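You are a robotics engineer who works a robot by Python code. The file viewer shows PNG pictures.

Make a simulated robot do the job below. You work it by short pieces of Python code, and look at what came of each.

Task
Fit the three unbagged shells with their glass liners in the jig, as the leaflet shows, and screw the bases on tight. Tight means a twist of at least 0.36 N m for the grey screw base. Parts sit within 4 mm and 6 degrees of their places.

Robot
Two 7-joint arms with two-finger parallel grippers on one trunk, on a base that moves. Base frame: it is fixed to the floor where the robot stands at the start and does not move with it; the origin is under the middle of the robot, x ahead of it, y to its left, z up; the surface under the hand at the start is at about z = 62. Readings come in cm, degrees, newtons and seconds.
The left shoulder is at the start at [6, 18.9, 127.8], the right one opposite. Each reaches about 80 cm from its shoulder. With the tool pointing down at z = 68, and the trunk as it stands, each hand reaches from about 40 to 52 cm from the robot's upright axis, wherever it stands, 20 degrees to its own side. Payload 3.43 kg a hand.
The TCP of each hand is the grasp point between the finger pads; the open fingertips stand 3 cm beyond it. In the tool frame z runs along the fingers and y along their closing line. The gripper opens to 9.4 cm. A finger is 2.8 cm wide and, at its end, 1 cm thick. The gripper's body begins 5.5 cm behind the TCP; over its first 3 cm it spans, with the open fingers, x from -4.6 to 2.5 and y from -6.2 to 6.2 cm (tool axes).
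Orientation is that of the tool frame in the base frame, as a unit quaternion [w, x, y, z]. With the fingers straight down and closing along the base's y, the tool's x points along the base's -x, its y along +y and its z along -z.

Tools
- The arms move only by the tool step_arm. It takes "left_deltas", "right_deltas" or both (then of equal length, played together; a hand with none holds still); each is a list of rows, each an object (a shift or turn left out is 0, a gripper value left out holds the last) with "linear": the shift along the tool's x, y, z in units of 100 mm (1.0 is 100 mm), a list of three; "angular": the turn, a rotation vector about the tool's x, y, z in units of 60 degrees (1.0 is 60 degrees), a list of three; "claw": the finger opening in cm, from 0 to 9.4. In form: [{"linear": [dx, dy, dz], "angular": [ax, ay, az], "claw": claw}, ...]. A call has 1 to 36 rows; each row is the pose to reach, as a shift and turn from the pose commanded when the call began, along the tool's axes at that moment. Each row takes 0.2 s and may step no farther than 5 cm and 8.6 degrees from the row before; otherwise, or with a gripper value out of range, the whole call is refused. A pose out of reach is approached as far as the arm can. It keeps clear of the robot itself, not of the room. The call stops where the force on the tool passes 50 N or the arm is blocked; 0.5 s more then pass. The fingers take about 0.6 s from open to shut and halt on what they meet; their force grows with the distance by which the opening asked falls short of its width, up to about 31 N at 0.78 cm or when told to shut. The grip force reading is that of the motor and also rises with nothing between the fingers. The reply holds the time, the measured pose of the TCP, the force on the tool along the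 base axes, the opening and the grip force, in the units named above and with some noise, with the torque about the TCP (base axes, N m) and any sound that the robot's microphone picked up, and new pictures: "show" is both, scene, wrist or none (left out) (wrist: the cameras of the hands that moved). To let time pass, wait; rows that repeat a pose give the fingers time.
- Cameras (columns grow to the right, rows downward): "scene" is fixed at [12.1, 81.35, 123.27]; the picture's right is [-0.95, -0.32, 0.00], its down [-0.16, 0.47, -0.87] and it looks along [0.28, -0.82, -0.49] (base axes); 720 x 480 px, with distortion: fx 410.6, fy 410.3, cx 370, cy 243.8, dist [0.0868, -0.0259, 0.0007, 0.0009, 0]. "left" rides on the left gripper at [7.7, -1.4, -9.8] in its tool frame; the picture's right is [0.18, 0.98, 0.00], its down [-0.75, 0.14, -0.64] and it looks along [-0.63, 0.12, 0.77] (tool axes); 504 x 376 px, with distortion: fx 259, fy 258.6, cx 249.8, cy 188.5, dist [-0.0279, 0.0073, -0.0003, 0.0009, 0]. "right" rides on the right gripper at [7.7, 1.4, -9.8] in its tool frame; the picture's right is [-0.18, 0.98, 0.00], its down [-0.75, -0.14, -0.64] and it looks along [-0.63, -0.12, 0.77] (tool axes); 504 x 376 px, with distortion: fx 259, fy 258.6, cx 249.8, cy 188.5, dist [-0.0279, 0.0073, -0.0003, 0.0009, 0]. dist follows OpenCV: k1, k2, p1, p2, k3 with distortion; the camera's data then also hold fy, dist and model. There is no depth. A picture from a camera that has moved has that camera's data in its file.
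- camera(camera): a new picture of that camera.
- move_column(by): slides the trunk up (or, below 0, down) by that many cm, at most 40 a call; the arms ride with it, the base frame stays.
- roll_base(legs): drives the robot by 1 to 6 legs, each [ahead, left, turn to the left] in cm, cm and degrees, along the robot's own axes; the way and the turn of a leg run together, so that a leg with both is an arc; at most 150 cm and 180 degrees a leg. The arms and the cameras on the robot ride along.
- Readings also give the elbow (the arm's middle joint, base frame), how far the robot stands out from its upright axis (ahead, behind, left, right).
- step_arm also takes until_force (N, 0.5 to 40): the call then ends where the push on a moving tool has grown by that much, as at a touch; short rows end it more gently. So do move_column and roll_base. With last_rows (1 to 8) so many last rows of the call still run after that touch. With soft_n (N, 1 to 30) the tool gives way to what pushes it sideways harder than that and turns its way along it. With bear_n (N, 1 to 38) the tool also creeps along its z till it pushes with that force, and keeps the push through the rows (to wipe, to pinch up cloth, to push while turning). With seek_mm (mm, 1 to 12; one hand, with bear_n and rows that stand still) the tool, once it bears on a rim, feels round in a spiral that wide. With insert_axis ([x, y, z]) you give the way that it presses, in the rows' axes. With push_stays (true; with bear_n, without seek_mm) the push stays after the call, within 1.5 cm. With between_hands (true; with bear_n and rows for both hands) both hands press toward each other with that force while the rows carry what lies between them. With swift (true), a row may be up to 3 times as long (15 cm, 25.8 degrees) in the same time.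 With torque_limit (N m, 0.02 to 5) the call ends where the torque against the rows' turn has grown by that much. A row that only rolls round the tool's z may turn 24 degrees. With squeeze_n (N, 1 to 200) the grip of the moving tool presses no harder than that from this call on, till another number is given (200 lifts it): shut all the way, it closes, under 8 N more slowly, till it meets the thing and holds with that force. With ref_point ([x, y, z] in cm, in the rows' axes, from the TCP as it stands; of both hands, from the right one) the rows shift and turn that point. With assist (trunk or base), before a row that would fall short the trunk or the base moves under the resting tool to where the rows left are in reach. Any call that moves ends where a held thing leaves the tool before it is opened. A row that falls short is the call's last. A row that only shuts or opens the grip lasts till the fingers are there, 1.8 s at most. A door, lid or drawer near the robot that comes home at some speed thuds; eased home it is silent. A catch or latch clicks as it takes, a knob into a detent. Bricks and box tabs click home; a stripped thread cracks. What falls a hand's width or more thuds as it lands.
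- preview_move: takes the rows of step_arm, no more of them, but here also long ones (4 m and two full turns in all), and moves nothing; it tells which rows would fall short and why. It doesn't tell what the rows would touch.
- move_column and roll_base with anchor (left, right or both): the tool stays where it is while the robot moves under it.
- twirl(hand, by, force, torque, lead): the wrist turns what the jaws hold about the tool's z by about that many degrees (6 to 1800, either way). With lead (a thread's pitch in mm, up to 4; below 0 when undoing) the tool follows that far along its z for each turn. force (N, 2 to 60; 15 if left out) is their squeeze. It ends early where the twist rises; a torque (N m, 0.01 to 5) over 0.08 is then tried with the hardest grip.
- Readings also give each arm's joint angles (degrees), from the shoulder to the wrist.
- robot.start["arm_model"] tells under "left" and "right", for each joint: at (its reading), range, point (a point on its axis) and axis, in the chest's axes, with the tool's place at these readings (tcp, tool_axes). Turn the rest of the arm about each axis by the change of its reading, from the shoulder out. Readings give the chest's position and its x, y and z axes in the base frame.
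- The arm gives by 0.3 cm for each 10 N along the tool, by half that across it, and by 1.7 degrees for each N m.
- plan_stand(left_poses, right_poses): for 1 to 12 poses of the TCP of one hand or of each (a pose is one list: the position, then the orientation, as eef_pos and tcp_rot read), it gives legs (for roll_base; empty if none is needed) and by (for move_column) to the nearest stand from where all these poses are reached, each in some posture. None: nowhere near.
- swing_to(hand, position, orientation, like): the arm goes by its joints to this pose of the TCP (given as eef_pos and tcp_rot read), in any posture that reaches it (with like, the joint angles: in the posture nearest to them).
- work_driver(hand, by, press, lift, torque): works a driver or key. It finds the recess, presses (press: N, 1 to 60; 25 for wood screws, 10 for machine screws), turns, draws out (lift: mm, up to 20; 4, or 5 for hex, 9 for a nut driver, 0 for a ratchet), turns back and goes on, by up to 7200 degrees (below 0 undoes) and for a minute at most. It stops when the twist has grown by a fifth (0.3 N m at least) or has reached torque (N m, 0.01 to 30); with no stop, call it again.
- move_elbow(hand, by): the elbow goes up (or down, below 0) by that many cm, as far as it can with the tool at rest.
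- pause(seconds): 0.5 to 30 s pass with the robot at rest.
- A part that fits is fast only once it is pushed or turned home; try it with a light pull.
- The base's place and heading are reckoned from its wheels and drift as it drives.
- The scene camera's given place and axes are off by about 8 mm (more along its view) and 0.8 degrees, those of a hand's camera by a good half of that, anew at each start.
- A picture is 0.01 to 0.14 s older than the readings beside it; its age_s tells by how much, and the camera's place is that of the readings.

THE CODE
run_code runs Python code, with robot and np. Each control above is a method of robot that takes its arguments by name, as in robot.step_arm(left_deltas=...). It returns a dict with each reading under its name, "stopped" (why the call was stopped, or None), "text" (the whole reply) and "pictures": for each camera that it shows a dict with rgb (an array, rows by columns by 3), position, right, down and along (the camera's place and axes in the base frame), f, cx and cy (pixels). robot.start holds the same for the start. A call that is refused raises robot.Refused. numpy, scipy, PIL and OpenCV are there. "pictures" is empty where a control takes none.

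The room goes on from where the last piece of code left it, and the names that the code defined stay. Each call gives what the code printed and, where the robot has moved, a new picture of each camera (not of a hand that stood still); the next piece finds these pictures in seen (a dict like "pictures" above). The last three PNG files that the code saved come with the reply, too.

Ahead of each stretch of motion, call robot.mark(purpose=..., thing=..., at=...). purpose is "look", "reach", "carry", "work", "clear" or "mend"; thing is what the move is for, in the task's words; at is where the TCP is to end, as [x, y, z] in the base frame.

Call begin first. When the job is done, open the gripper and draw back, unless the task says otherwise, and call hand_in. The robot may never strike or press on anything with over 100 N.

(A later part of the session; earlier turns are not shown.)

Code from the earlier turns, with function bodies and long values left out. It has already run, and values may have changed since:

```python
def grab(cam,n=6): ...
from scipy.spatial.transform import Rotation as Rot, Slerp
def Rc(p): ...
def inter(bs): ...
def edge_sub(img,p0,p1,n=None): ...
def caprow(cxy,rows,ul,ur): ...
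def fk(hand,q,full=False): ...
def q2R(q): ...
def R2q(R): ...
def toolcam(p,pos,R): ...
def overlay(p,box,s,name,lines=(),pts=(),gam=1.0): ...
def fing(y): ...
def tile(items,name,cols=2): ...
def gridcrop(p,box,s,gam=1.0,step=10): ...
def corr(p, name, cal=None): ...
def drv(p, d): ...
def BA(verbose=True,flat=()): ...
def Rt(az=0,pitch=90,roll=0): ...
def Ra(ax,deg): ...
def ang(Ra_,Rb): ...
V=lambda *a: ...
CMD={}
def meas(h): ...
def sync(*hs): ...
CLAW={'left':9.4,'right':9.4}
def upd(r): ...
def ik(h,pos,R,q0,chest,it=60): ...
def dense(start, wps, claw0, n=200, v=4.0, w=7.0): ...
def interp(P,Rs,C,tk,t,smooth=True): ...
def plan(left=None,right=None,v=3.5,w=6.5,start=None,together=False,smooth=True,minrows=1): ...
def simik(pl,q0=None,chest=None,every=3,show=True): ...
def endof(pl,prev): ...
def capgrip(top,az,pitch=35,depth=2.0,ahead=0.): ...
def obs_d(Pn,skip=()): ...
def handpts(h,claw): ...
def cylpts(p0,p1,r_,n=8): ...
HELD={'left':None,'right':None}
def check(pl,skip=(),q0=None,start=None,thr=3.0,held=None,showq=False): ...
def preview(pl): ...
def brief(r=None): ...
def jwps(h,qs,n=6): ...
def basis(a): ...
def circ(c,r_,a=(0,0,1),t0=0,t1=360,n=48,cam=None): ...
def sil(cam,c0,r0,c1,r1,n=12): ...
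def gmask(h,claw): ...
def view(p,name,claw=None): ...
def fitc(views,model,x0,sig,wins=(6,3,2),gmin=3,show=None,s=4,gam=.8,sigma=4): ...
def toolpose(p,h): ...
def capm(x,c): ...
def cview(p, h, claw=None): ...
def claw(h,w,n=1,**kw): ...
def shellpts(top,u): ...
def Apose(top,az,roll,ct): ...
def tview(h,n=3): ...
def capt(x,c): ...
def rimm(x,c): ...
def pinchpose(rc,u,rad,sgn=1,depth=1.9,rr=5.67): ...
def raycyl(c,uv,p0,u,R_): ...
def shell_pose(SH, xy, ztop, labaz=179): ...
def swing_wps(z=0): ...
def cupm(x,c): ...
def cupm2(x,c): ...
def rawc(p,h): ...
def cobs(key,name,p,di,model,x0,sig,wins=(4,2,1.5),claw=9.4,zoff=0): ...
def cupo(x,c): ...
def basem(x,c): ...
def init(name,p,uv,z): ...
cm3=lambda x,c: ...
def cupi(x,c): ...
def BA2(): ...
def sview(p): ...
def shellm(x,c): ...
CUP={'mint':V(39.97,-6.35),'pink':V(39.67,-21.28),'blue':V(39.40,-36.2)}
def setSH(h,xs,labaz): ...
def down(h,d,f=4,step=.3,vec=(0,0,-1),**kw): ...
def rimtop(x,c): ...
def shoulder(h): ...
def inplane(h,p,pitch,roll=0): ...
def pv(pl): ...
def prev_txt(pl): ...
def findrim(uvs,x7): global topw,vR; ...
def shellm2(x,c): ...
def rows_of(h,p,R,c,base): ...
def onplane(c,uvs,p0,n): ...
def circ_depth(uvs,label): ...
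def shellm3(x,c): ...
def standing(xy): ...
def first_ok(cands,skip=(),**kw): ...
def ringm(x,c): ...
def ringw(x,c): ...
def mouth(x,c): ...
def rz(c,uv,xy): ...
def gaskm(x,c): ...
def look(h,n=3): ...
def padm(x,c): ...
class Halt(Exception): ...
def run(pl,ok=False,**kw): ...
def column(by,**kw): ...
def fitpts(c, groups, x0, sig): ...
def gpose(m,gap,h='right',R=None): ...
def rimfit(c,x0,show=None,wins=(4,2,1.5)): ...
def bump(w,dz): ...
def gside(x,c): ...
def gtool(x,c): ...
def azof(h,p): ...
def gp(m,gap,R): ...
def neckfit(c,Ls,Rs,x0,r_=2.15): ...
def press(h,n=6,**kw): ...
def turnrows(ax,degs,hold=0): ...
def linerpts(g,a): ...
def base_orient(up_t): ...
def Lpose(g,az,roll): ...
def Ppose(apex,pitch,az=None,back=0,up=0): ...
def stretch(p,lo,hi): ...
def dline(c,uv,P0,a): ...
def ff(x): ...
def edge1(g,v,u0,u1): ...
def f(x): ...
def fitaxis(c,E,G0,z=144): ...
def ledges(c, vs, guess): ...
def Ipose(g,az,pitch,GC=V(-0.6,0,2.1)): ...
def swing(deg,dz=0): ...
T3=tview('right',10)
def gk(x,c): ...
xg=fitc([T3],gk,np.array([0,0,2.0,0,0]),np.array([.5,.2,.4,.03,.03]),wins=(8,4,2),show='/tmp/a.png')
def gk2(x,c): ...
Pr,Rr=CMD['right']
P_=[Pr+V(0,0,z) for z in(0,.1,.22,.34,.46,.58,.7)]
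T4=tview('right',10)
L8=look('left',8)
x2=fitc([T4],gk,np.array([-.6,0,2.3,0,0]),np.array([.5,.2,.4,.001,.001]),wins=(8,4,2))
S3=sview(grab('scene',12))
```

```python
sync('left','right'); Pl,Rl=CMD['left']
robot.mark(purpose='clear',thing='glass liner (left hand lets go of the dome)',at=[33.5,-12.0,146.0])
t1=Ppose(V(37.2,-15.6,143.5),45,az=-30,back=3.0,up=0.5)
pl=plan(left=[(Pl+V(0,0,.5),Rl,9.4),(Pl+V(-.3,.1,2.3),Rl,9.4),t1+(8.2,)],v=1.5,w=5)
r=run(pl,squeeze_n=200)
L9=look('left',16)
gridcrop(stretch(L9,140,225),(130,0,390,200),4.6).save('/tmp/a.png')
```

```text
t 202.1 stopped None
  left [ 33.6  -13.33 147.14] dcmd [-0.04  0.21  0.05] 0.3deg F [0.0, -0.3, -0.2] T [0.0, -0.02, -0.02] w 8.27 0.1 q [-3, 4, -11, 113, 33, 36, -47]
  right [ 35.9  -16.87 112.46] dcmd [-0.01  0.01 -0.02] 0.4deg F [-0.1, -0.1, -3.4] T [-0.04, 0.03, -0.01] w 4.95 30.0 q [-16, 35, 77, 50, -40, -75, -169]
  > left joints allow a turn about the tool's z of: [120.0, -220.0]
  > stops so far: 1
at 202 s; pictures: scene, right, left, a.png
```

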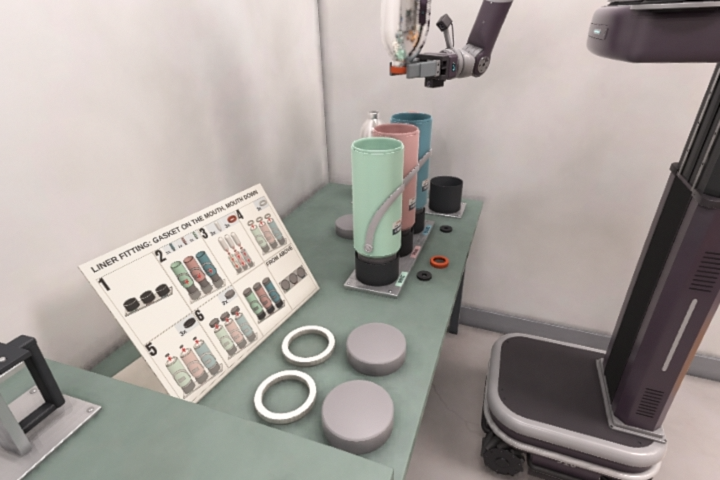

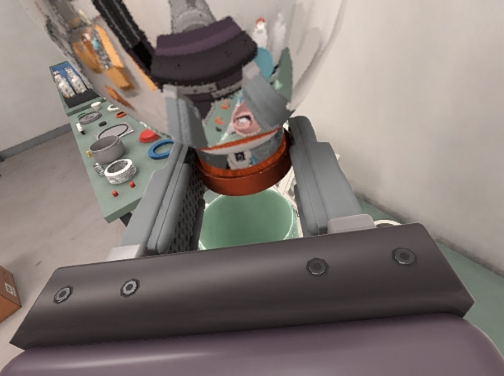

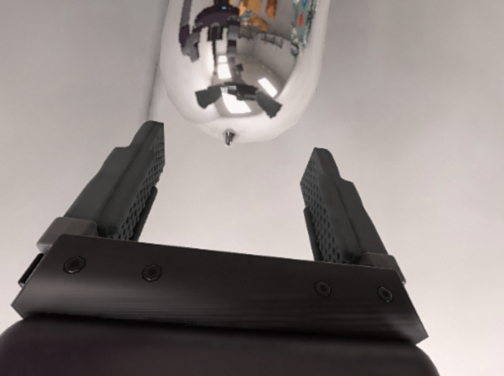

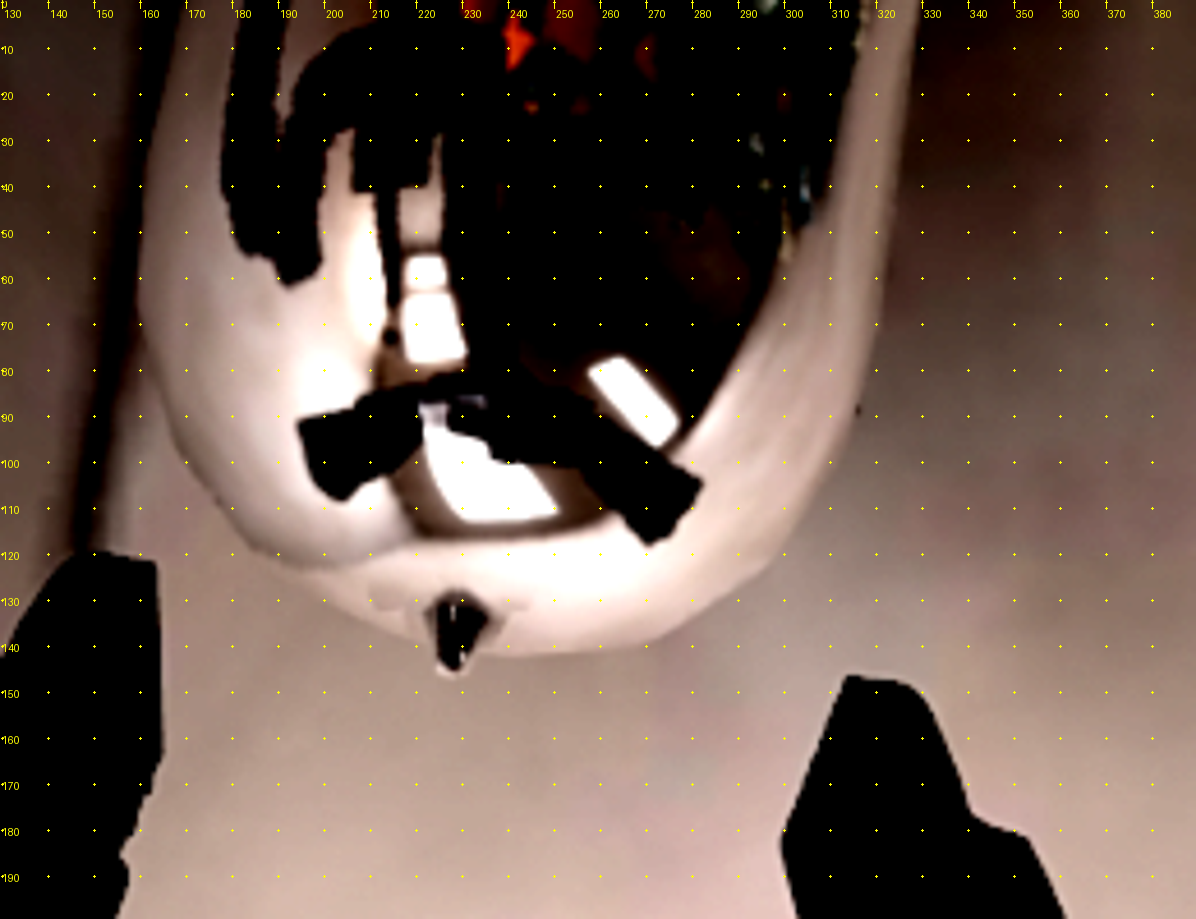

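```python
GC=V(0.2,0,2.2)
Pr,Rr=CMD['right']; G1=Pr+Rr@GC
E=ledges(L9,None,[(166.5,8),(164,20),(162,32),(160.5,45),(328,8),(327,20),(326,32),(324.5,45)]); print(np.round(E,1))
a=fitaxis(L9,E,G1,z=143.5); print(G1,a,dline(L9,(229,133),G1,a))
UT=Rr.T@a; print('axis in tool',UT.round(3))
def Gpose(g,az,lean=0,GC_=None,UT_=None):
    # right-hand pose with the inverted liner upright over g; lean: roll short of 180
    u=UT if UT_ is None else UT_; gc=GC if GC_ is None else GC_
    R=Rt(az,0,-180); v_=R@u; R=Rot.from_rotvec(np.cross(v_,V(0,0,1))).as_matrix()@R
    R=R@Ra('z',lean); return (np.array(g,float)-R@gc,R)
def lpts(g,a):
    prof=[(0,2.5),(3.2,3.2),(6,4.3),(8.5,5.38),(12,5.38),(15.5,5.38),(19,5.38),(22.5,5.38),(25.4,5.38)]
    return np.array([np.r_[g+a*h,r_] for h,r_ in prof[1:]])
HELD['right']=lpts(GC,UT)
CT=V(-1.4,0,2.97)
def Vpose(h,c,az=65,pitch=50,w=8.2,gap=0,r_=5.3):
    # V-cradle: contact corners at height c[2] on a cylinder of radius r_ about c[:2]
    a_=-az if h=='left' else az; R=Rt(a_,pitch); d=V(np.cos(np.radians(a_)),np.sin(np.radians(a_)),0)
    s=1 if h=='left' else -1
    return (np.array(c,float)-d*np.sqrt(r_**2-(w/2+.05)**2)-R@CT+V(0,s*gap,0),R)
for az,pitch in((65,50),(65,40),(75,50),(65,60)):
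  print(az,pitch)
  for nm,c,cz in(('stand',(23,-29,88.6),100),('stand hi',(23,-29,126),137),('blue hi',(39,-36.4,126),141),('blue lo',(39,-36.4,98.5),141),('blue lo2',(39,-36.4,98.5),114),('mint hi',(39.6,-6.6,126),141),('mint lo',(39.6,-6.6,98.5),114)):
    s=nm
    for h,q0 in(('left',[0,30,20,100,80,50,-100]),('right',[0,30,20,100,-80,50,100])):
        best=None
        for qq in(q0,[0,30,40,100,-80 if h=='left' else 80,-60,40 if h=='left' else -40]):
            q,ep,er=ik(h,*Vpose(h,c,az,pitch),qq,V(-26,-28,cz),80); s+=' | %s'%q.round(0).astype(int) if ep<.3 and er<1 else ' | -'
    print('  ',s)
```

```text
[[167.3   8. ]
 [164.9  20. ]
 [162.   32. ]
 [160.8  45. ]
 [328.1   8. ]
 [326.9  20. ]
 [325.   32. ]
 [323.9  45. ]]
top [ 37.33 -16.1 ] [ 0.01  0.01  0.03 -0.04 -0.02  0.   -0.01  0.03]
[ 37.22 -15.11 112.63] [ 0.   -0.03  1.  ] (np.float64(-0.08589673667231314), np.float64(30.432474907615834))
axis in tool [ 1.    0.02 -0.05]
65 50
   stand | [  -4   16   22  108   72   36 -122] | [  -4   15   23  107 -109  -36   58] | [   0   -6   61   80 -121  -43   71] | [   0   28    0  121 -107  -38   52]
   stand hi | [  -4   15   21  108   71   36 -121] | [  -4   15   22  107 -109  -37   59] | [   0   -6   60   81 -121  -43   71] | [   0   27   -1  121 -108  -38   53]
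   blue hi | [-11  53   5  68  52  41 -91] | [ -11   52    6   67 -128  -41   89] | [   8   49   13   64 -130  -53   76] | [   8   59   -9   78 -129  -52   74]
   blue lo | [ -11   98    2   38   64   35 -106] | [ -11   98    1   38 -116  -35   74] | [   8   92   21   19 -126  -49   69] | [   8  100   -6   46 -120  -45   61]
   blue lo2 | [-11  53   5  68  53  41 -92] | [ -11   53    7   67 -127  -41   88] | [   8   48   16   62 -130  -53   76] | [   8   59   -8   78 -128  -52   73]
   mint hi | - | [  21   60    5   52 -136  -67   74] | [ -24   69   -9   55 -138  -40  112] | [-24  61  11  42  40  42 -66]
   mint lo | - | [  21   61    5   52 -136  -67   74] | [ -24   69   -9   55 -138  -40  111] | [-24  60  13  40  40  42 -66]
65 40
   stand | [   0   15   28  107   87   44 -140] | [  0  14  31 106 -93 -44  40] | [   4   -6   65   81 -106  -48   54] | [  4  22  17 114 -94 -46  36]
   stand hi | [   0   15   28  108   87   44 -140] | [  0  13  31 106 -94 -44  41] | [   4   -6   64   81 -106  -48   54] | [  4  22  16 115 -95 -46  37]
   blue hi | [  -8   50   12   70   73   42 -112] | [  -8   50   14   68 -107  -42   69] | [  11   37   58   22 -123  -63   76] | [  11   57    0   76 -115  -55   61]
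   blue lo | [  -8  100    5   34   81   40 -123] | [ -8 100   6  33 -99 -40  58] | [  11  101   14   19 -115  -55   60] | [  11  104   -2   36 -111  -53   54]
   blue lo2 | [  -8   51   12   70   73   42 -112] | [  -8   50   14   68 -107  -42   68] | [  11   37   59   21 -123  -63   76] | [  11   57    0   75 -115  -55   60]
   mint hi | - | [  24   62    7   51 -126  -70   66] | [ -22   52   30   36 -120  -37   95] | [ -22   67   -9   66 -112  -35   85]
   mint lo | - | [  24   63    8   51 -125  -70   66] | [ -22   52   32   34 -120  -38   95] | [ -22   68   -9   66 -111  -34   84]
75 50
   stand | [  -2   21   19  102   62   44 -122] | [  -2   20   21  100 -119  -44   59] | [   2    2   57   74 -127  -51   67] | [   2   33   -3  115 -118  -45   54]
   stand hi | [  -2   21   18  102   61   44 -121] | [  -2   20   21  100 -119  -45   60] | [   2    2   55   75 -127  -51   67] | [   2   33   -4  115 -118  -45   55]
   blue hi | [ -9  61   1  57  47  53 -93] | [  -9   60    3   56 -133  -53   87] | [   9   60    3   56 -135  -64   74] | [   9   65   -9   63 -135  -64   74]
   blue lo | - | - | - | -
   blue lo2 | [ -9  61   1  57  48  53 -93] | [  -9   60    4   56 -133  -53   87] | [   9   60    5   55 -135  -64   74] | [   9   66   -9   63 -134  -64   73]
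   mint hi | - | [  21   76   -4   32 -140  -83   76] | [ -21   79   -9   34 -141  -56  110] | [-21  79 -11  38  39  55 -71]
   mint lo | - | [  21   77   -4   32 -140  -83   76] | [ -21   79   -9   35 -141  -56  109] | [-21  80 -11  37  39  55 -71]
65 60
   stand | [ -8  19  14 107  50  33 -98] | [  -8   19   14  107 -130  -33   82] | [  -5   30   -9  120 -128  -34   77] | [ -5  -3  54  80  41  41 -90]
   stand hi | [ -8  18  14 107  49  33 -97] | [  -8   18   13  107 -131  -33   83] | [  -5   30   -8  120 -129  -34   78] | [ -5  -3  53  81  41  41 -90]
   blue hi | [-14  57  -1  63  33  46 -71] | [ -14   57    0   62 -147  -46  109] | [   5   58   -9   73 -144  -53   89] | [  5  46  19  55  35  55 -89]
   blue lo | [-14 101  -5  35  41  37 -82] | [ -14  101   -6   36 -139  -37   98] | [   5   88   23   19 -140  -47   83] | [   5   98   -9   48 -134  -41   75]
   blue lo2 | [-14  57  -1  63  33  46 -72] | [ -14   57    0   62 -147  -46  108] | [   5   59   -8   73 -143  -52   88] | [  5  45  22  53  35  55 -89]
   mint hi | - | [  18   60    2   52 -147  -66   84] | [-26  77 -12  38  23  55 -49] | -
   mint lo | - | [  18   61    2   52 -147  -66   83] | [-26  77 -11  37  23  55 -49] | -
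at 202 s; pictures: none, as the robot has not moved
```

```python
gA=V(31,-24.5,107)
wR=[Gpose((36.5,-17.5,112),38,5),Gpose((34.5,-20.5,110),18,10),Gpose((32.5,-23,108),0,5),Gpose(gA,-12,0)]
wL=[Vpose('left',gA+V(0,0,26),gap=6.5)]
Pl,Rl=CMD['left']
plT=plan(right=wR,left=[(Pl+V(-3,4,-.5),Rt(-42,47),8.2),wL[0]+(8.2,)],v=2,w=3.5)
qT=check(plT,showq=4); print(prev_txt(plT)[:500])
```

```text
left 0 [ 33. -13. 147.] [ -3.   4.  -8. 111.  33.  37. -48.] 0.0 0.0
right 0 [ 36. -17. 112.] [ -15.   34.   78.   50.  -39.  -75. -169.] 0.0 0.0
left 4 [ 32. -10. 147.] [  5.   2.  -7. 111.  40.  46. -64.] 0.0 0.0
right 4 [ 35. -19. 112.] [ -20.   28.   86.   53.  -21.  -75. -172.] 0.0 0.0
left 8 [ 30.  -9. 146.] [  9.   2.  -6. 111.  42.  53. -73.] 0.0 0.0
right 8 [ 34. -20. 111.] [ -28.   34.   74.   69.    0.  -85. -172.] 0.0 0.9
left 12 [ 29.  -9. 144.] [ 10.   6. -11. 116.  45.  55. -83.] 0.1 0.4
right 12 [ 32. -22. 110.] [ -36.   39.   71.   72.   22.  -89. -171.] 0.0 0.0
left 16 [ 29. -10. 140.] [ 10.   8.  -8. 119.  48.  55. -94.] 0.0 0.0
right 16 [ 30. -23. 108.] [ -45.   53.   52.   84.   43.  -93. -170.] 0.0 0.0
left 20 [ 28. -12. 135.] [   7.   12.   -4.  121.   52.   51. -106.] 0.0 0.0
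right 20 [ 29. -24. 107.] [ -51.   67.   28.   95.   62.  -92. -171.] 0.0 0.0
left 21 [ 28. -12. 134.] [   7.   12.   -4.  121.   53.   50. -107.] 0.0 0.0
right 21 [ 29. -24. 107.] [ -51.   68.   26.   96.   63.  -92. -172.] 0.0 0.0
rows 22 ikerr {'left': [0.1, 0.4], 'right': [0.0, 0.9]} near {('Lhand', 'Rheld'): (2.8, 0)}
left hand would fall short: row 13, 14, 15, 16 (row 13: joint 3, 6 at its end (1 is at the shoulder); short by 0.6 cm and 2.0 degrees; another posture of the arm reaches the last pose; with assist the robot looks for a place from
at 202 s; pictures: scene
```

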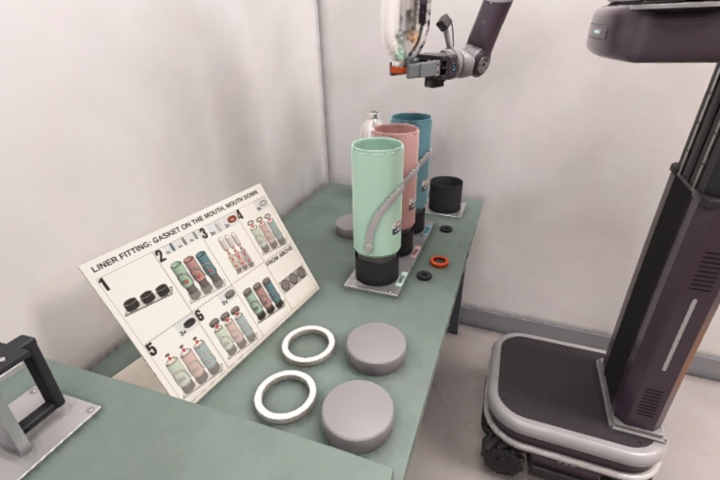

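```python
for bx,by in((-26,-28),(-26,-32),(-23,-28),(-23,-32)):
  for az in(-20,-12,-5):
    s=''
    for cz in(86,92,98):
        q,ep,er=ik('right',*Gpose((23,-29,63.6),az),[-45,60,50,85,60,-95,-165],V(bx,by,cz),150)
        s+=' | %s %.1f'%(q.round(0).astype(int),er)
    print(bx,by,az,s)
```

```text
-26 -28 -20  | [ -49   77   -6  116   67  -90 -172] 3.5 | [ -49   88   -7  106   67  -90 -172] 2.9 | [ -49   98   -6   95   67  -89 -172] 3.5
-26 -28 -12  | [ -47   79  -10  121   59  -93 -172] 0.9 | [ -47   90  -12  112   59  -93 -172] 0.3 | [ -47   99   -7   98   58  -92 -172] 1.0
-26 -28 -5  | [ -44   67   13  112   49  -95 -172] 0.0 | [ -44   74   20   98   49  -95 -172] 0.0 | [ -44   90   10   92   49  -95 -172] 0.0
-26 -32 -20  | [ -53   78   -6  112   69  -89 -172] 6.6 | [ -53   88   -7  104   69  -89 -172] 6.1 | [ -53   98   -7   93   69  -88 -172] 6.7
-26 -32 -12  | [ -51   77   -6  115   61  -91 -172] 3.9 | [ -51   88   -7  106   62  -91 -172] 3.3 | [ -51   98   -6   95   61  -90 -172] 4.0
-26 -32 -5  | [ -49   76   -5  118   53  -93 -172] 1.9 | [ -49   87   -6  108   54  -93 -172] 1.3 | [ -49   98   -6   97   53  -93 -172] 2.0
-23 -28 -20  | [ -53   77   -6  118   73  -90 -172] 1.3 | [ -54   90  -12  110   73  -90 -172] 0.9 | [ -53   99   -9   98   72  -90 -172] 1.4
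-23 -28 -12  | [ -51   62   21  107   63  -92 -172] 0.0 | [ -51   71   27   93   63  -92 -172] 0.0 | [ -51   86   20   85   63  -92 -172] 0.0
-23 -28 -5  | [ -48   56   33  103   54  -95 -171] 0.0 | [ -48   66   37   91   54  -95 -171] 0.0 | [ -48   79   34   79   54  -95 -171] 0.0
-23 -32 -20  | [ -57   77   -5  113   74  -89 -172] 5.0 | [ -57   87   -6  104   74  -89 -172] 4.3 | [ -57   97   -6   94   74  -88 -172] 4.9
-23 -32 -12  | [ -56   76   -5  117   67  -91 -172] 1.9 | [ -56   88   -6  108   67  -91 -172] 1.3 | [ -56   98   -6   96   66  -90 -172] 2.0
-23 -32 -5  | [ -54   70    7  114   59  -93 -172] 0.0 | [ -54   77   15   99   59  -93 -172] 0.0 | [ -54   94    3   94   59  -93 -172] 0.0
at 202 s; pictures: none, as the robot has not moved
```

```python
def margin7(pose,ch,q0):
    # largest extra roll beyond the pose that is still reachable
    best=None; q=np.array(q0,float)
    for ex in(-4,-2,0,2,4,6,8,10):
        q2,ep,er=ik('right',pose[0],pose[1]@Ra('z',-ex),q,ch,50)
        if ep>.15 or er>.4: break
        best=(ex,q2); q=q2
    return best
for bx in(-26,-20):
 for by in(-23.5,-18,-12):
  s=''
  for az in(-20,-10,0,10):
    b=margin7(Gpose((23,-29,63.6),az),V(bx,by,92),[-40,60,50,85,55,-95,-165])
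    s+=' | az%d %s'%(az,'-' if b is None else '%d %s'%(b[0],b[1].round(0).astype(int)))
  print(bx,by,s)
```

```text
-26 -23.5  | az-20 0 [ -44   82    6  103   64  -92 -172] | az-10 4 [ -40   82    6  109   50  -98 -172] | az0 4 [ -33   89   -6  120   35 -107 -172] | az10 -2 [ -24   92   -9  124   16 -114 -172]
-26 -18  | az-20 6 [ -35   88   -5  116   56  -98 -172] | az-10 6 [ -29   81   10  112   41 -105 -172] | az0 2 [ -21   93  -10  126   23 -114 -172] | az10 -
-26 -12  | az-20 8 [ -24   87    0  118   45 -105 -172] | az-10 4 [ -15   87    2  120   28 -114 -172] | az0 - | az10 -
-20 -23.5  | az-20 10 [ -53   91  -12  120   73  -93 -172] | az-10 10 [ -49   70   32  100   60  -99 -172] | az0 10 [ -43   69   37  102   45 -107 -172] | az10 2 [ -32   62   51   94   24 -113 -172]
-20 -18  | az-20 10 [ -44   70   32  101   65  -97 -170] | az-10 10 [ -38   62   51   93   50 -104 -172] | az0 6 [ -28   63   52   96   31 -114 -172] | az10 -
-20 -12  | az-20 10 [ -31   61   52   93   53 -103 -171] | az-10 8 [ -21   63   52   96   34 -114 -172] | az0 - | az10 -
at 202 s; pictures: none, as the robot has not moved
```

```python
gA=V(30.5,-32.3,106)
wR=[Gpose((36.5,-18.5,112),38,5),Gpose((34.5,-23,110.5),18,10),Gpose((32.3,-28,108),0,5),Gpose(gA,-12,0)]
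wL=Vpose('left',gA+V(0,0,26),gap=6.5)
plT=plan(right=wR,left=[(Pl+V(-3,1,-.5),Rt(-40,45),8.2),wL+(8.2,)],v=2,w=3.5)
qT=check(plT,showq=5); print(prev_txt(plT)[:500])
eT=endof(plT,CMD)
gB=V(33.05,-32.3,101)
pl2=plan(right=[Gpose(gB,-12,0)],left=[Vpose('left',gB+V(0,0,25),gap=5)],start=eT)
check(pl2,q0=qT,start=eT,showq=2,skip=('blueJ','pinkJ'))
both={h:tuple(np.concatenate([plT[h][k],pl2[h][k]]) for k in range(3)) for h in plT}; print(prev_txt(both)[:500])
```

```text
left 0 [ 33. -13. 147.] [ -3.   4.  -9. 111.  33.  37. -48.] 0.0 0.0
right 0 [ 36. -17. 112.] [ -15.   34.   78.   50.  -39.  -75. -169.] 0.0 0.0
left 5 [ 31. -12. 147.] [  3.   0.  -7. 114.  42.  45. -66.] 0.0 0.0
right 5 [ 35. -20. 112.] [ -20.   25.   90.   52.  -18.  -75. -172.] 0.0 0.0
left 10 [ 29. -13. 145.] [  4.   1.  -6. 116.  46.  49. -77.] 0.0 0.0
right 10 [ 33. -23. 111.] [ -28.   32.   77.   70.    7.  -88. -171.] 0.0 0.0
left 15 [ 28. -16. 140.] [  0.   3.  -3. 119.  51.  47. -89.] 0.0 0.0
right 15 [ 31. -27. 109.] [ -35.   39.   75.   72.   31.  -92. -172.] 0.0 0.0
left 20 [ 28. -20. 134.] [  -6.    9.    1.  121.   57.   41. -100.] 0.0 0.0
right 20 [ 28. -31. 106.] [ -40.   55.   56.   84.   51.  -97. -169.] 0.0 0.0
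left 21 [ 28. -20. 133.] [  -7.   10.    2.  120.   57.   40. -101.] 0.0 0.0
right 21 [ 28. -32. 106.] [ -40.   56.   54.   85.   53.  -97. -169.] 0.0 0.0
rows 22 ikerr {'left': [0.0, 0.0], 'right': [0.0, 0.4]} near {('Lhand', 'Rheld'): (2.9, 0), ('right', 'arm', 'chest'): (2.8, 21), ('right', 'hand', 'chest'): (3.0, 21)}
every row is in reach
left 0 [ 28. -20. 133.] [  -7.   11.    2.  120.   59.   39. -103.] 0.0 0.0
right 0 [ 29. -32. 105.] [ -40.   58.   53.   84.   52.  -97. -169.] 0.0 0.0
left 2 [ 30. -21. 128.] [  -9.   17.    6.  117.   68.   35. -112.] 0.0 0.0
right 2 [ 31. -32. 102.] [ -37.   69.   47.   78.   49.  -96. -171.] 0.0 0.0
left 3 [ 30. -22. 127.] [  -9.   18.    7.  117.   69.   35. -114.] 0.0 0.0
right 3 [ 31. -32. 101.] [ -36.   71.   45.   77.   49.  -96. -171.] 0.0 0.0
rows 4 ikerr {'left': [0.0, 0.0], 'right': [0.0, 0.0]} near {('Lhand', 'Rheld'): (3.0, 3)}
every row is in reach
at 202 s; pictures: scene
```

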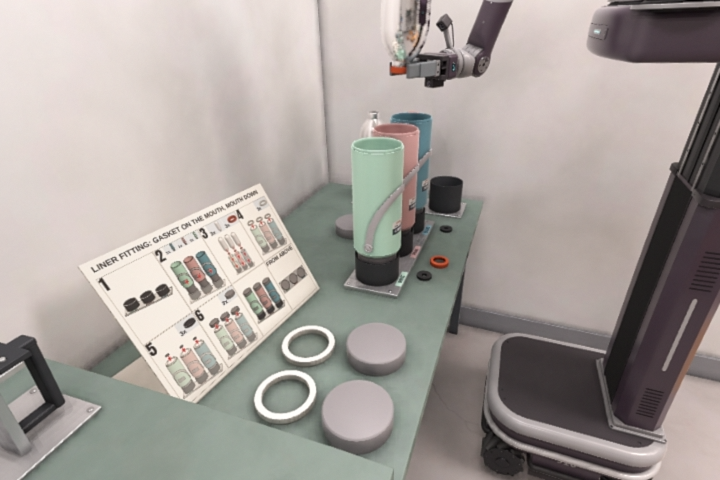

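```python
robot.mark(purpose='carry',thing='glass liner (stand it on its gasket to take it with both hands)',at=[20.9,-28.6,63.5])
r=run(plT)
Sa=grab('scene',8); Ra_=look('right',6)
r=upd(robot.roll_base(legs=[[-10.05,3.25,0]],until_force=12)); sync(); brief(); print(r['text'][:900])
Sb=grab('scene',8)
tile([gridcrop(Sa,(390,0,560,140),5),gridcrop(Sb,(390,0,560,140),5)],'/tmp/d.png',2)
```

```text
t 206.9 stopped None
  left [ 27.79 -20.46 133.32] dcmd [-0.06 -0.35 -0.06] 0.5deg F [-0.8, -0.1, 0.0] T [0.0, -0.02, -0.02] w 8.27 0.1 q [-7, 10, 0, 122, 57, 40, -101]
  right [ 28.26 -31.83 105.83] dcmd [-0.08  0.01 -0.07] 0.4deg F [0.7, -0.1, -4.6] T [0.01, 0.11, 0.01] w 4.95 30.5 q [-41, 48, 67, 75, 52, -94, -172]
  > left joints allow a turn about the tool's z of: [70.0, -270.0]
  > right joints allow a turn about the tool's z of: [350.0, 0.0]
  > stops so far: 1
t 209.8 stopped None
  left [ 17.65 -17.32 133.25] dcmd [0. 0. 0.] 0.0deg F [-0.4, -0.5, 0.0] T [0.0, -0.04, 0.01] w 8.27 0.0 q [-7, 10, 0, 122, 57, 40, -101]
  right [ 18.29 -28.54 105.93] dcmd [0. 0. 0.] 0.0deg F [0.3, -0.1, -4.2] T [0.0, 0.11, 0.0] w 4.95 30.3 q [-40, 49, 67, 75, 52, -94, -172]
  > stops so far: 1
clock: 209.8
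left_eef_pos: [17.65, -17.32, 133.25]
left_tcp_rot: [0.285, 0.507, 0.792, -0.186]
left_wrist_force: [-0.4, -0.5, 0.0]
left_torque: [0.0, -0.04, 0.01]
left_width: 8.27
left_grasp_force: 0.0
left_joint angles: [-6.7, 10.1, -0.4, 122.0, 57.3, 40.5, -101.1]
left_elbow: [-10.73, -2.77, 164.34]
right_eef_pos: [18.29, -28.54, 105.93]
right_tcp_rot: [0.078, 0.721, -0.069, 0.685]
right_wrist_force: [0.3, -0.1, -4.2]
right_torque: [0.0, 0.11, 0.0]
right_width: 4.95
right_grasp_force: 30.3
right_joint angles: [-40.5, 48.6, 67.4, 75.1, 52.3, -94.0, -172.3]
right_elbow: [-0.6, -23.36, 133.93]
trunk travel left (down, up): [-91.0, 8.0]
robot x, y, heading: [-25.72, -20.12, -0.3]
stands out: [48.9, 26.3, 26.2, 28.1]
chest position: [-25.2, -20.26, 133.75]
chest axes: [[1.0, -0.0035, -0.0021], [0.0035, 1.0, -0.0002], [0.0021, 0.0002, 1.0]]
stops so far: 1
at 210 s; pictures: scene, right, left, d.png
```

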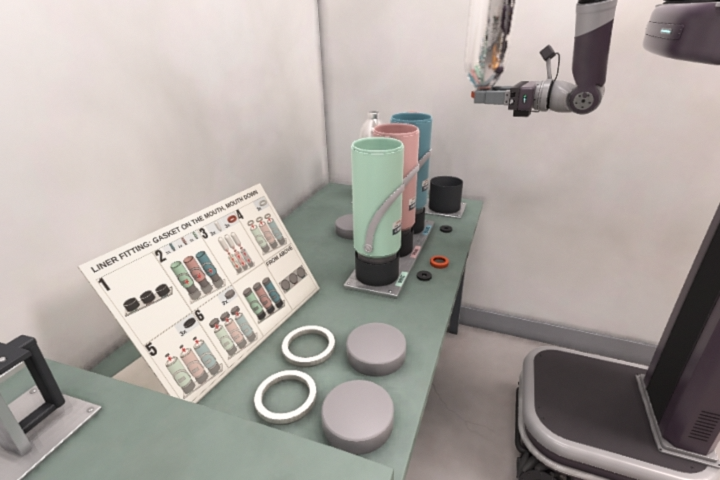

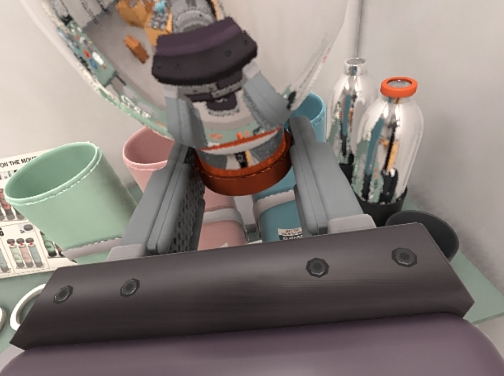

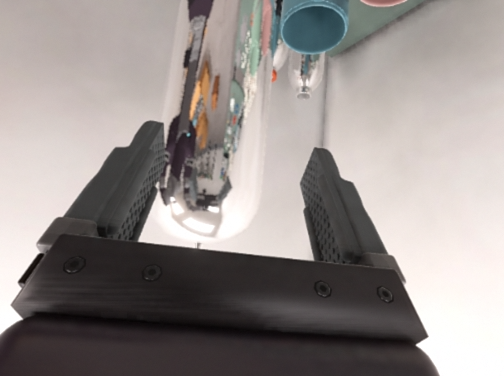

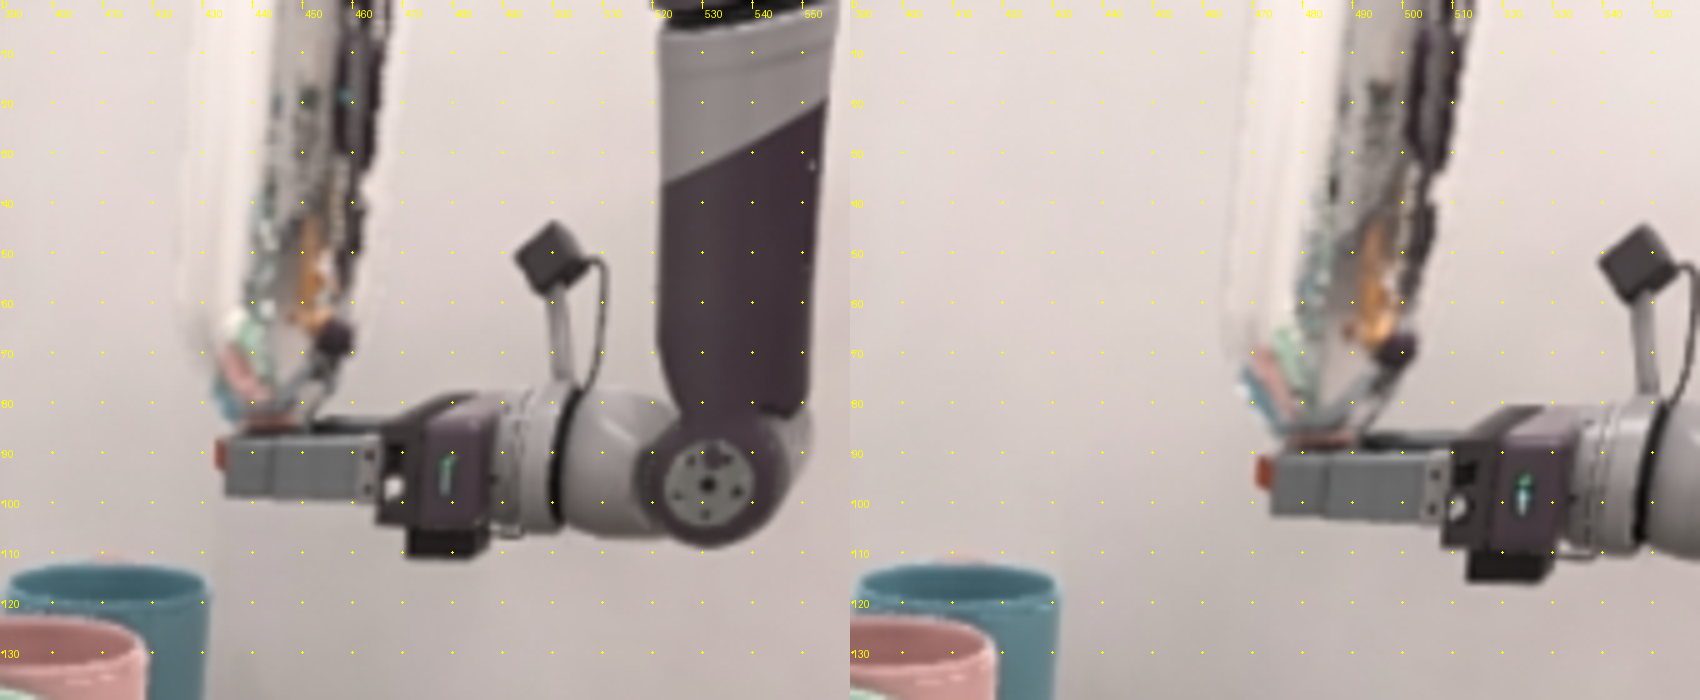

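```python
print(CUP)
Lc=look('left',16); Rc_=look('right',12)
def lipm(x,c): return [circ(V(x[0],x[1],x[2]),5.49,t0=100,t1=260,n=30,cam=c),circ(V(x[0],x[1],x[2]),5.8,t0=110,t1=250,n=30,cam=c)]
ov=[circ(V(*CUP[k][:2],98.1),r_) for k in CUP for r_ in(5.49,5.8)] if isinstance(CUP,dict) else []
overlay(Lc,(140,0,420,260),4,'/tmp/a.png',ov,gam=1.3)
overlay(Rc_,(0,40,480,290),3.4,'/tmp/b.png',ov+[circ(V(43.84,-56.97,94.9),2.5),circ(V(57.15,-57.35,94.55),2.15)])
```

```text
{'mint': array([39.62, -6.6 ]), 'pink': array([ 39.32, -21.53]), 'blue': array([ 39.05, -36.45])}
at 210 s; pictures: a.png, b.png
```

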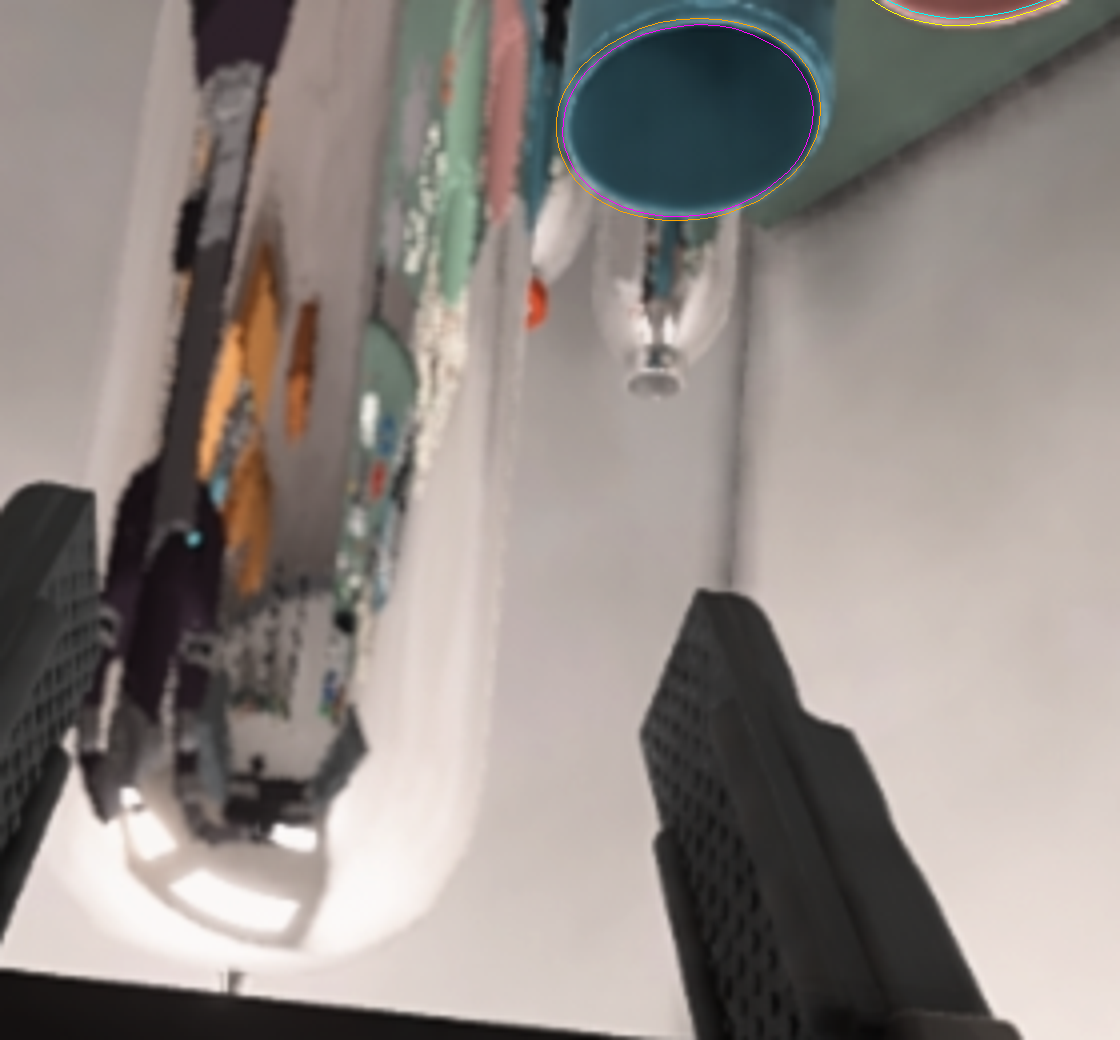

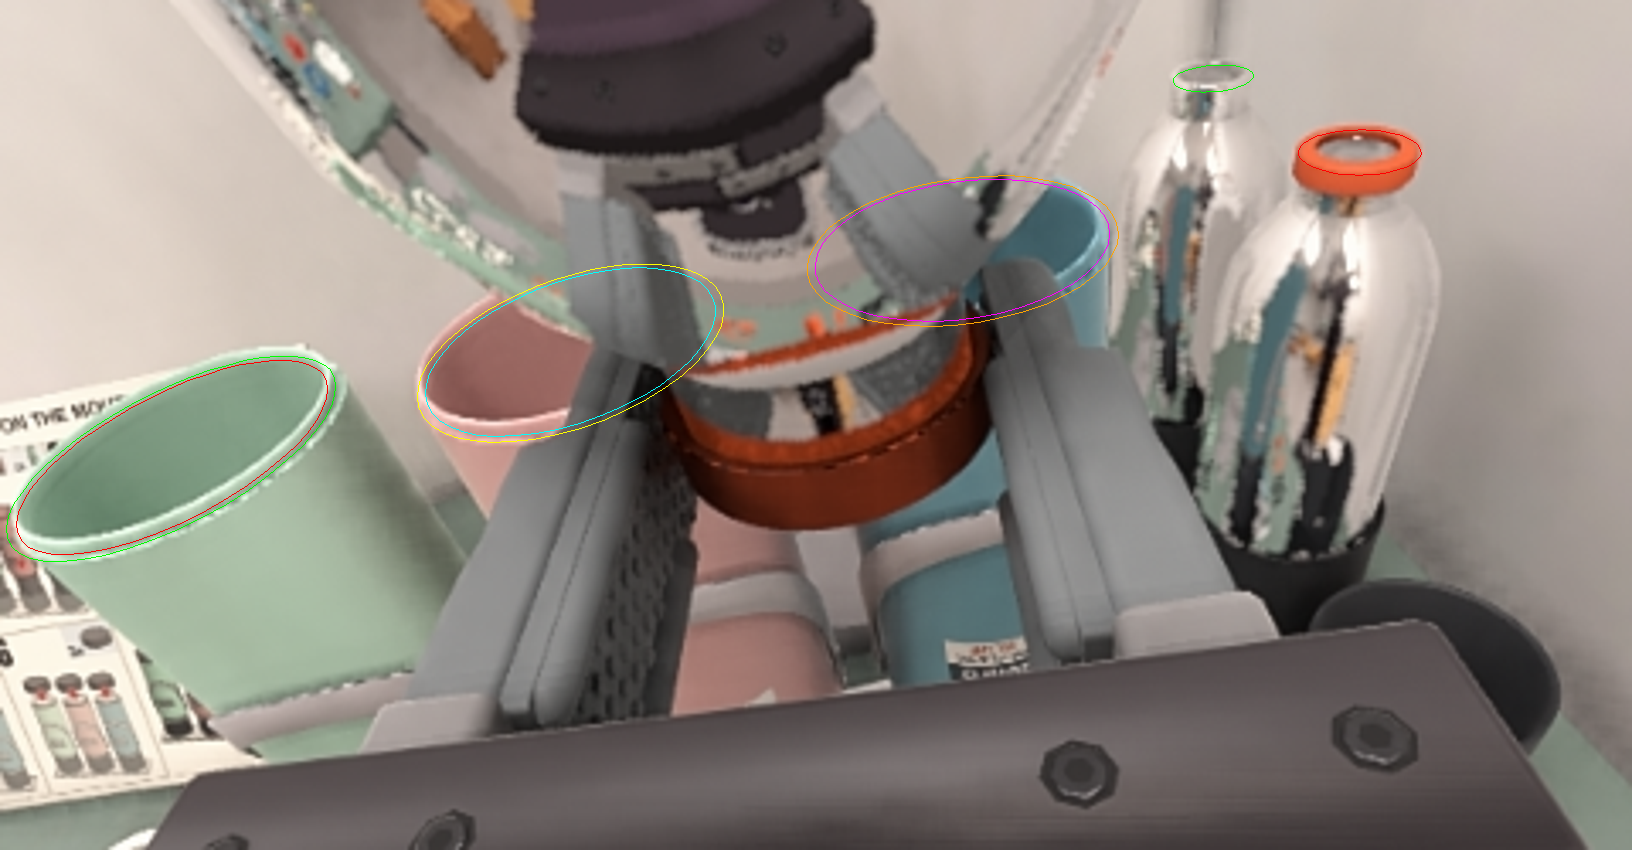

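```python
Pr,Rr=CMD['right']; G1=Pr+Rr@GC
def cylm(G,z):
    def m(x,c):
        a=V(x[0],x[1],z)-G; a/=np.linalg.norm(a); return sil(c,G+a*13,5.38,G+a*25,5.38,30)
    return m
x=fitc([Lc],cylm(G1,136.5),G1[:2].copy(),np.array([1.,1.]),wins=(6,3,2),gmin=1.2,show='/tmp/a.png')
a=V(*x,136.5)-G1; a/=np.linalg.norm(a); print(G1,a,dline(Lc,(198,243),G1,a),Rr.T@a,UT)
print(rimfit(Lc,V(39.05,-36.45,97.6)))
```

```text
fit [ 21.92 -31.1 ] n 44 med 0.36 px
[ 20.45 -28.99 106.02] [ 0.05 -0.07  1.  ] (np.float64(-0.19709507158234837), np.float64(30.7595299442018)) [1.   0.08 0.01] [ 1.    0.02 -0.05]
fit [ 40.45 -37.48  95.73] n 75 med 0.26 px
[ 40.45 -37.48  95.73]
at 210 s; pictures: a.png
```

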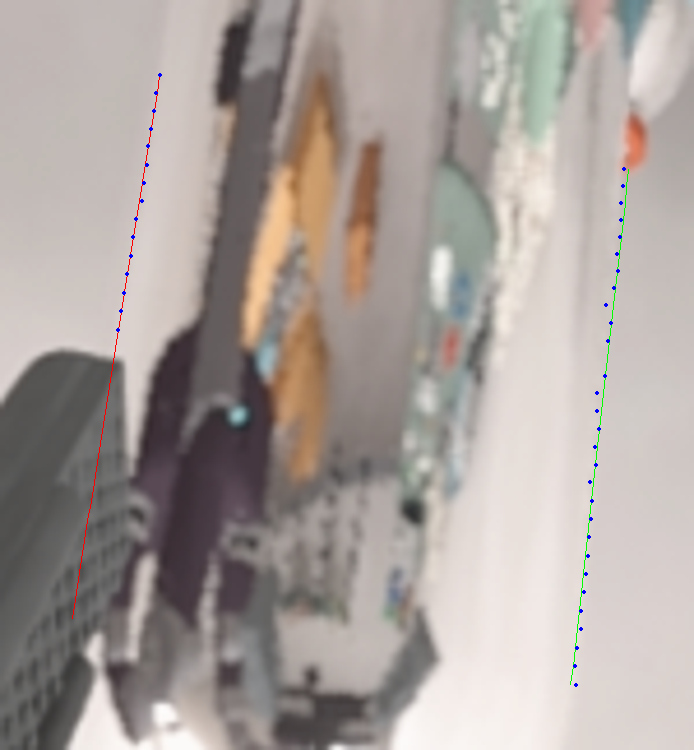

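```python
PROF=[(1.65,2.15),(3.0,3.5),(4.65,4.6),(6.4,5.2),(8.2,5.38),(25.4,5.38),(27.3,5.13),(28.85,4.4),(30.0,3.2),(30.55,1.85)]
def outl(c,G,a):
    o=[[],[]]
    for (h0,r0),(h1,r1) in zip(PROF[:-1],PROF[1:]):
        s=sil(c,G+a*h0,r0,G+a*h1,r1,6); o[0].append(s[0]); o[1].append(s[1])
    return [np.vstack(o[0][1:6]),np.vstack(o[1][1:6]),np.array([G+a*30.4,G+a*31.3])]
a0=Rr@UT
overlay(stretch(Lc,150,235),(140,0,300,260),4.5,'/tmp/a.png',outl(Lc,G1,a0))
Sc=sview(grab('scene',16))
overlay(stretch(Sc,170,245),(450,0,560,110),9,'/tmp/b.png',outl(Sc,G1,a0)+[circ(G1,2.5)])
gridcrop(stretch(Lc,150,235),(140,0,300,260),4.5).save('/tmp/c.png')
```

```text
at 210 s; pictures: a.png, b.png, c.png
```

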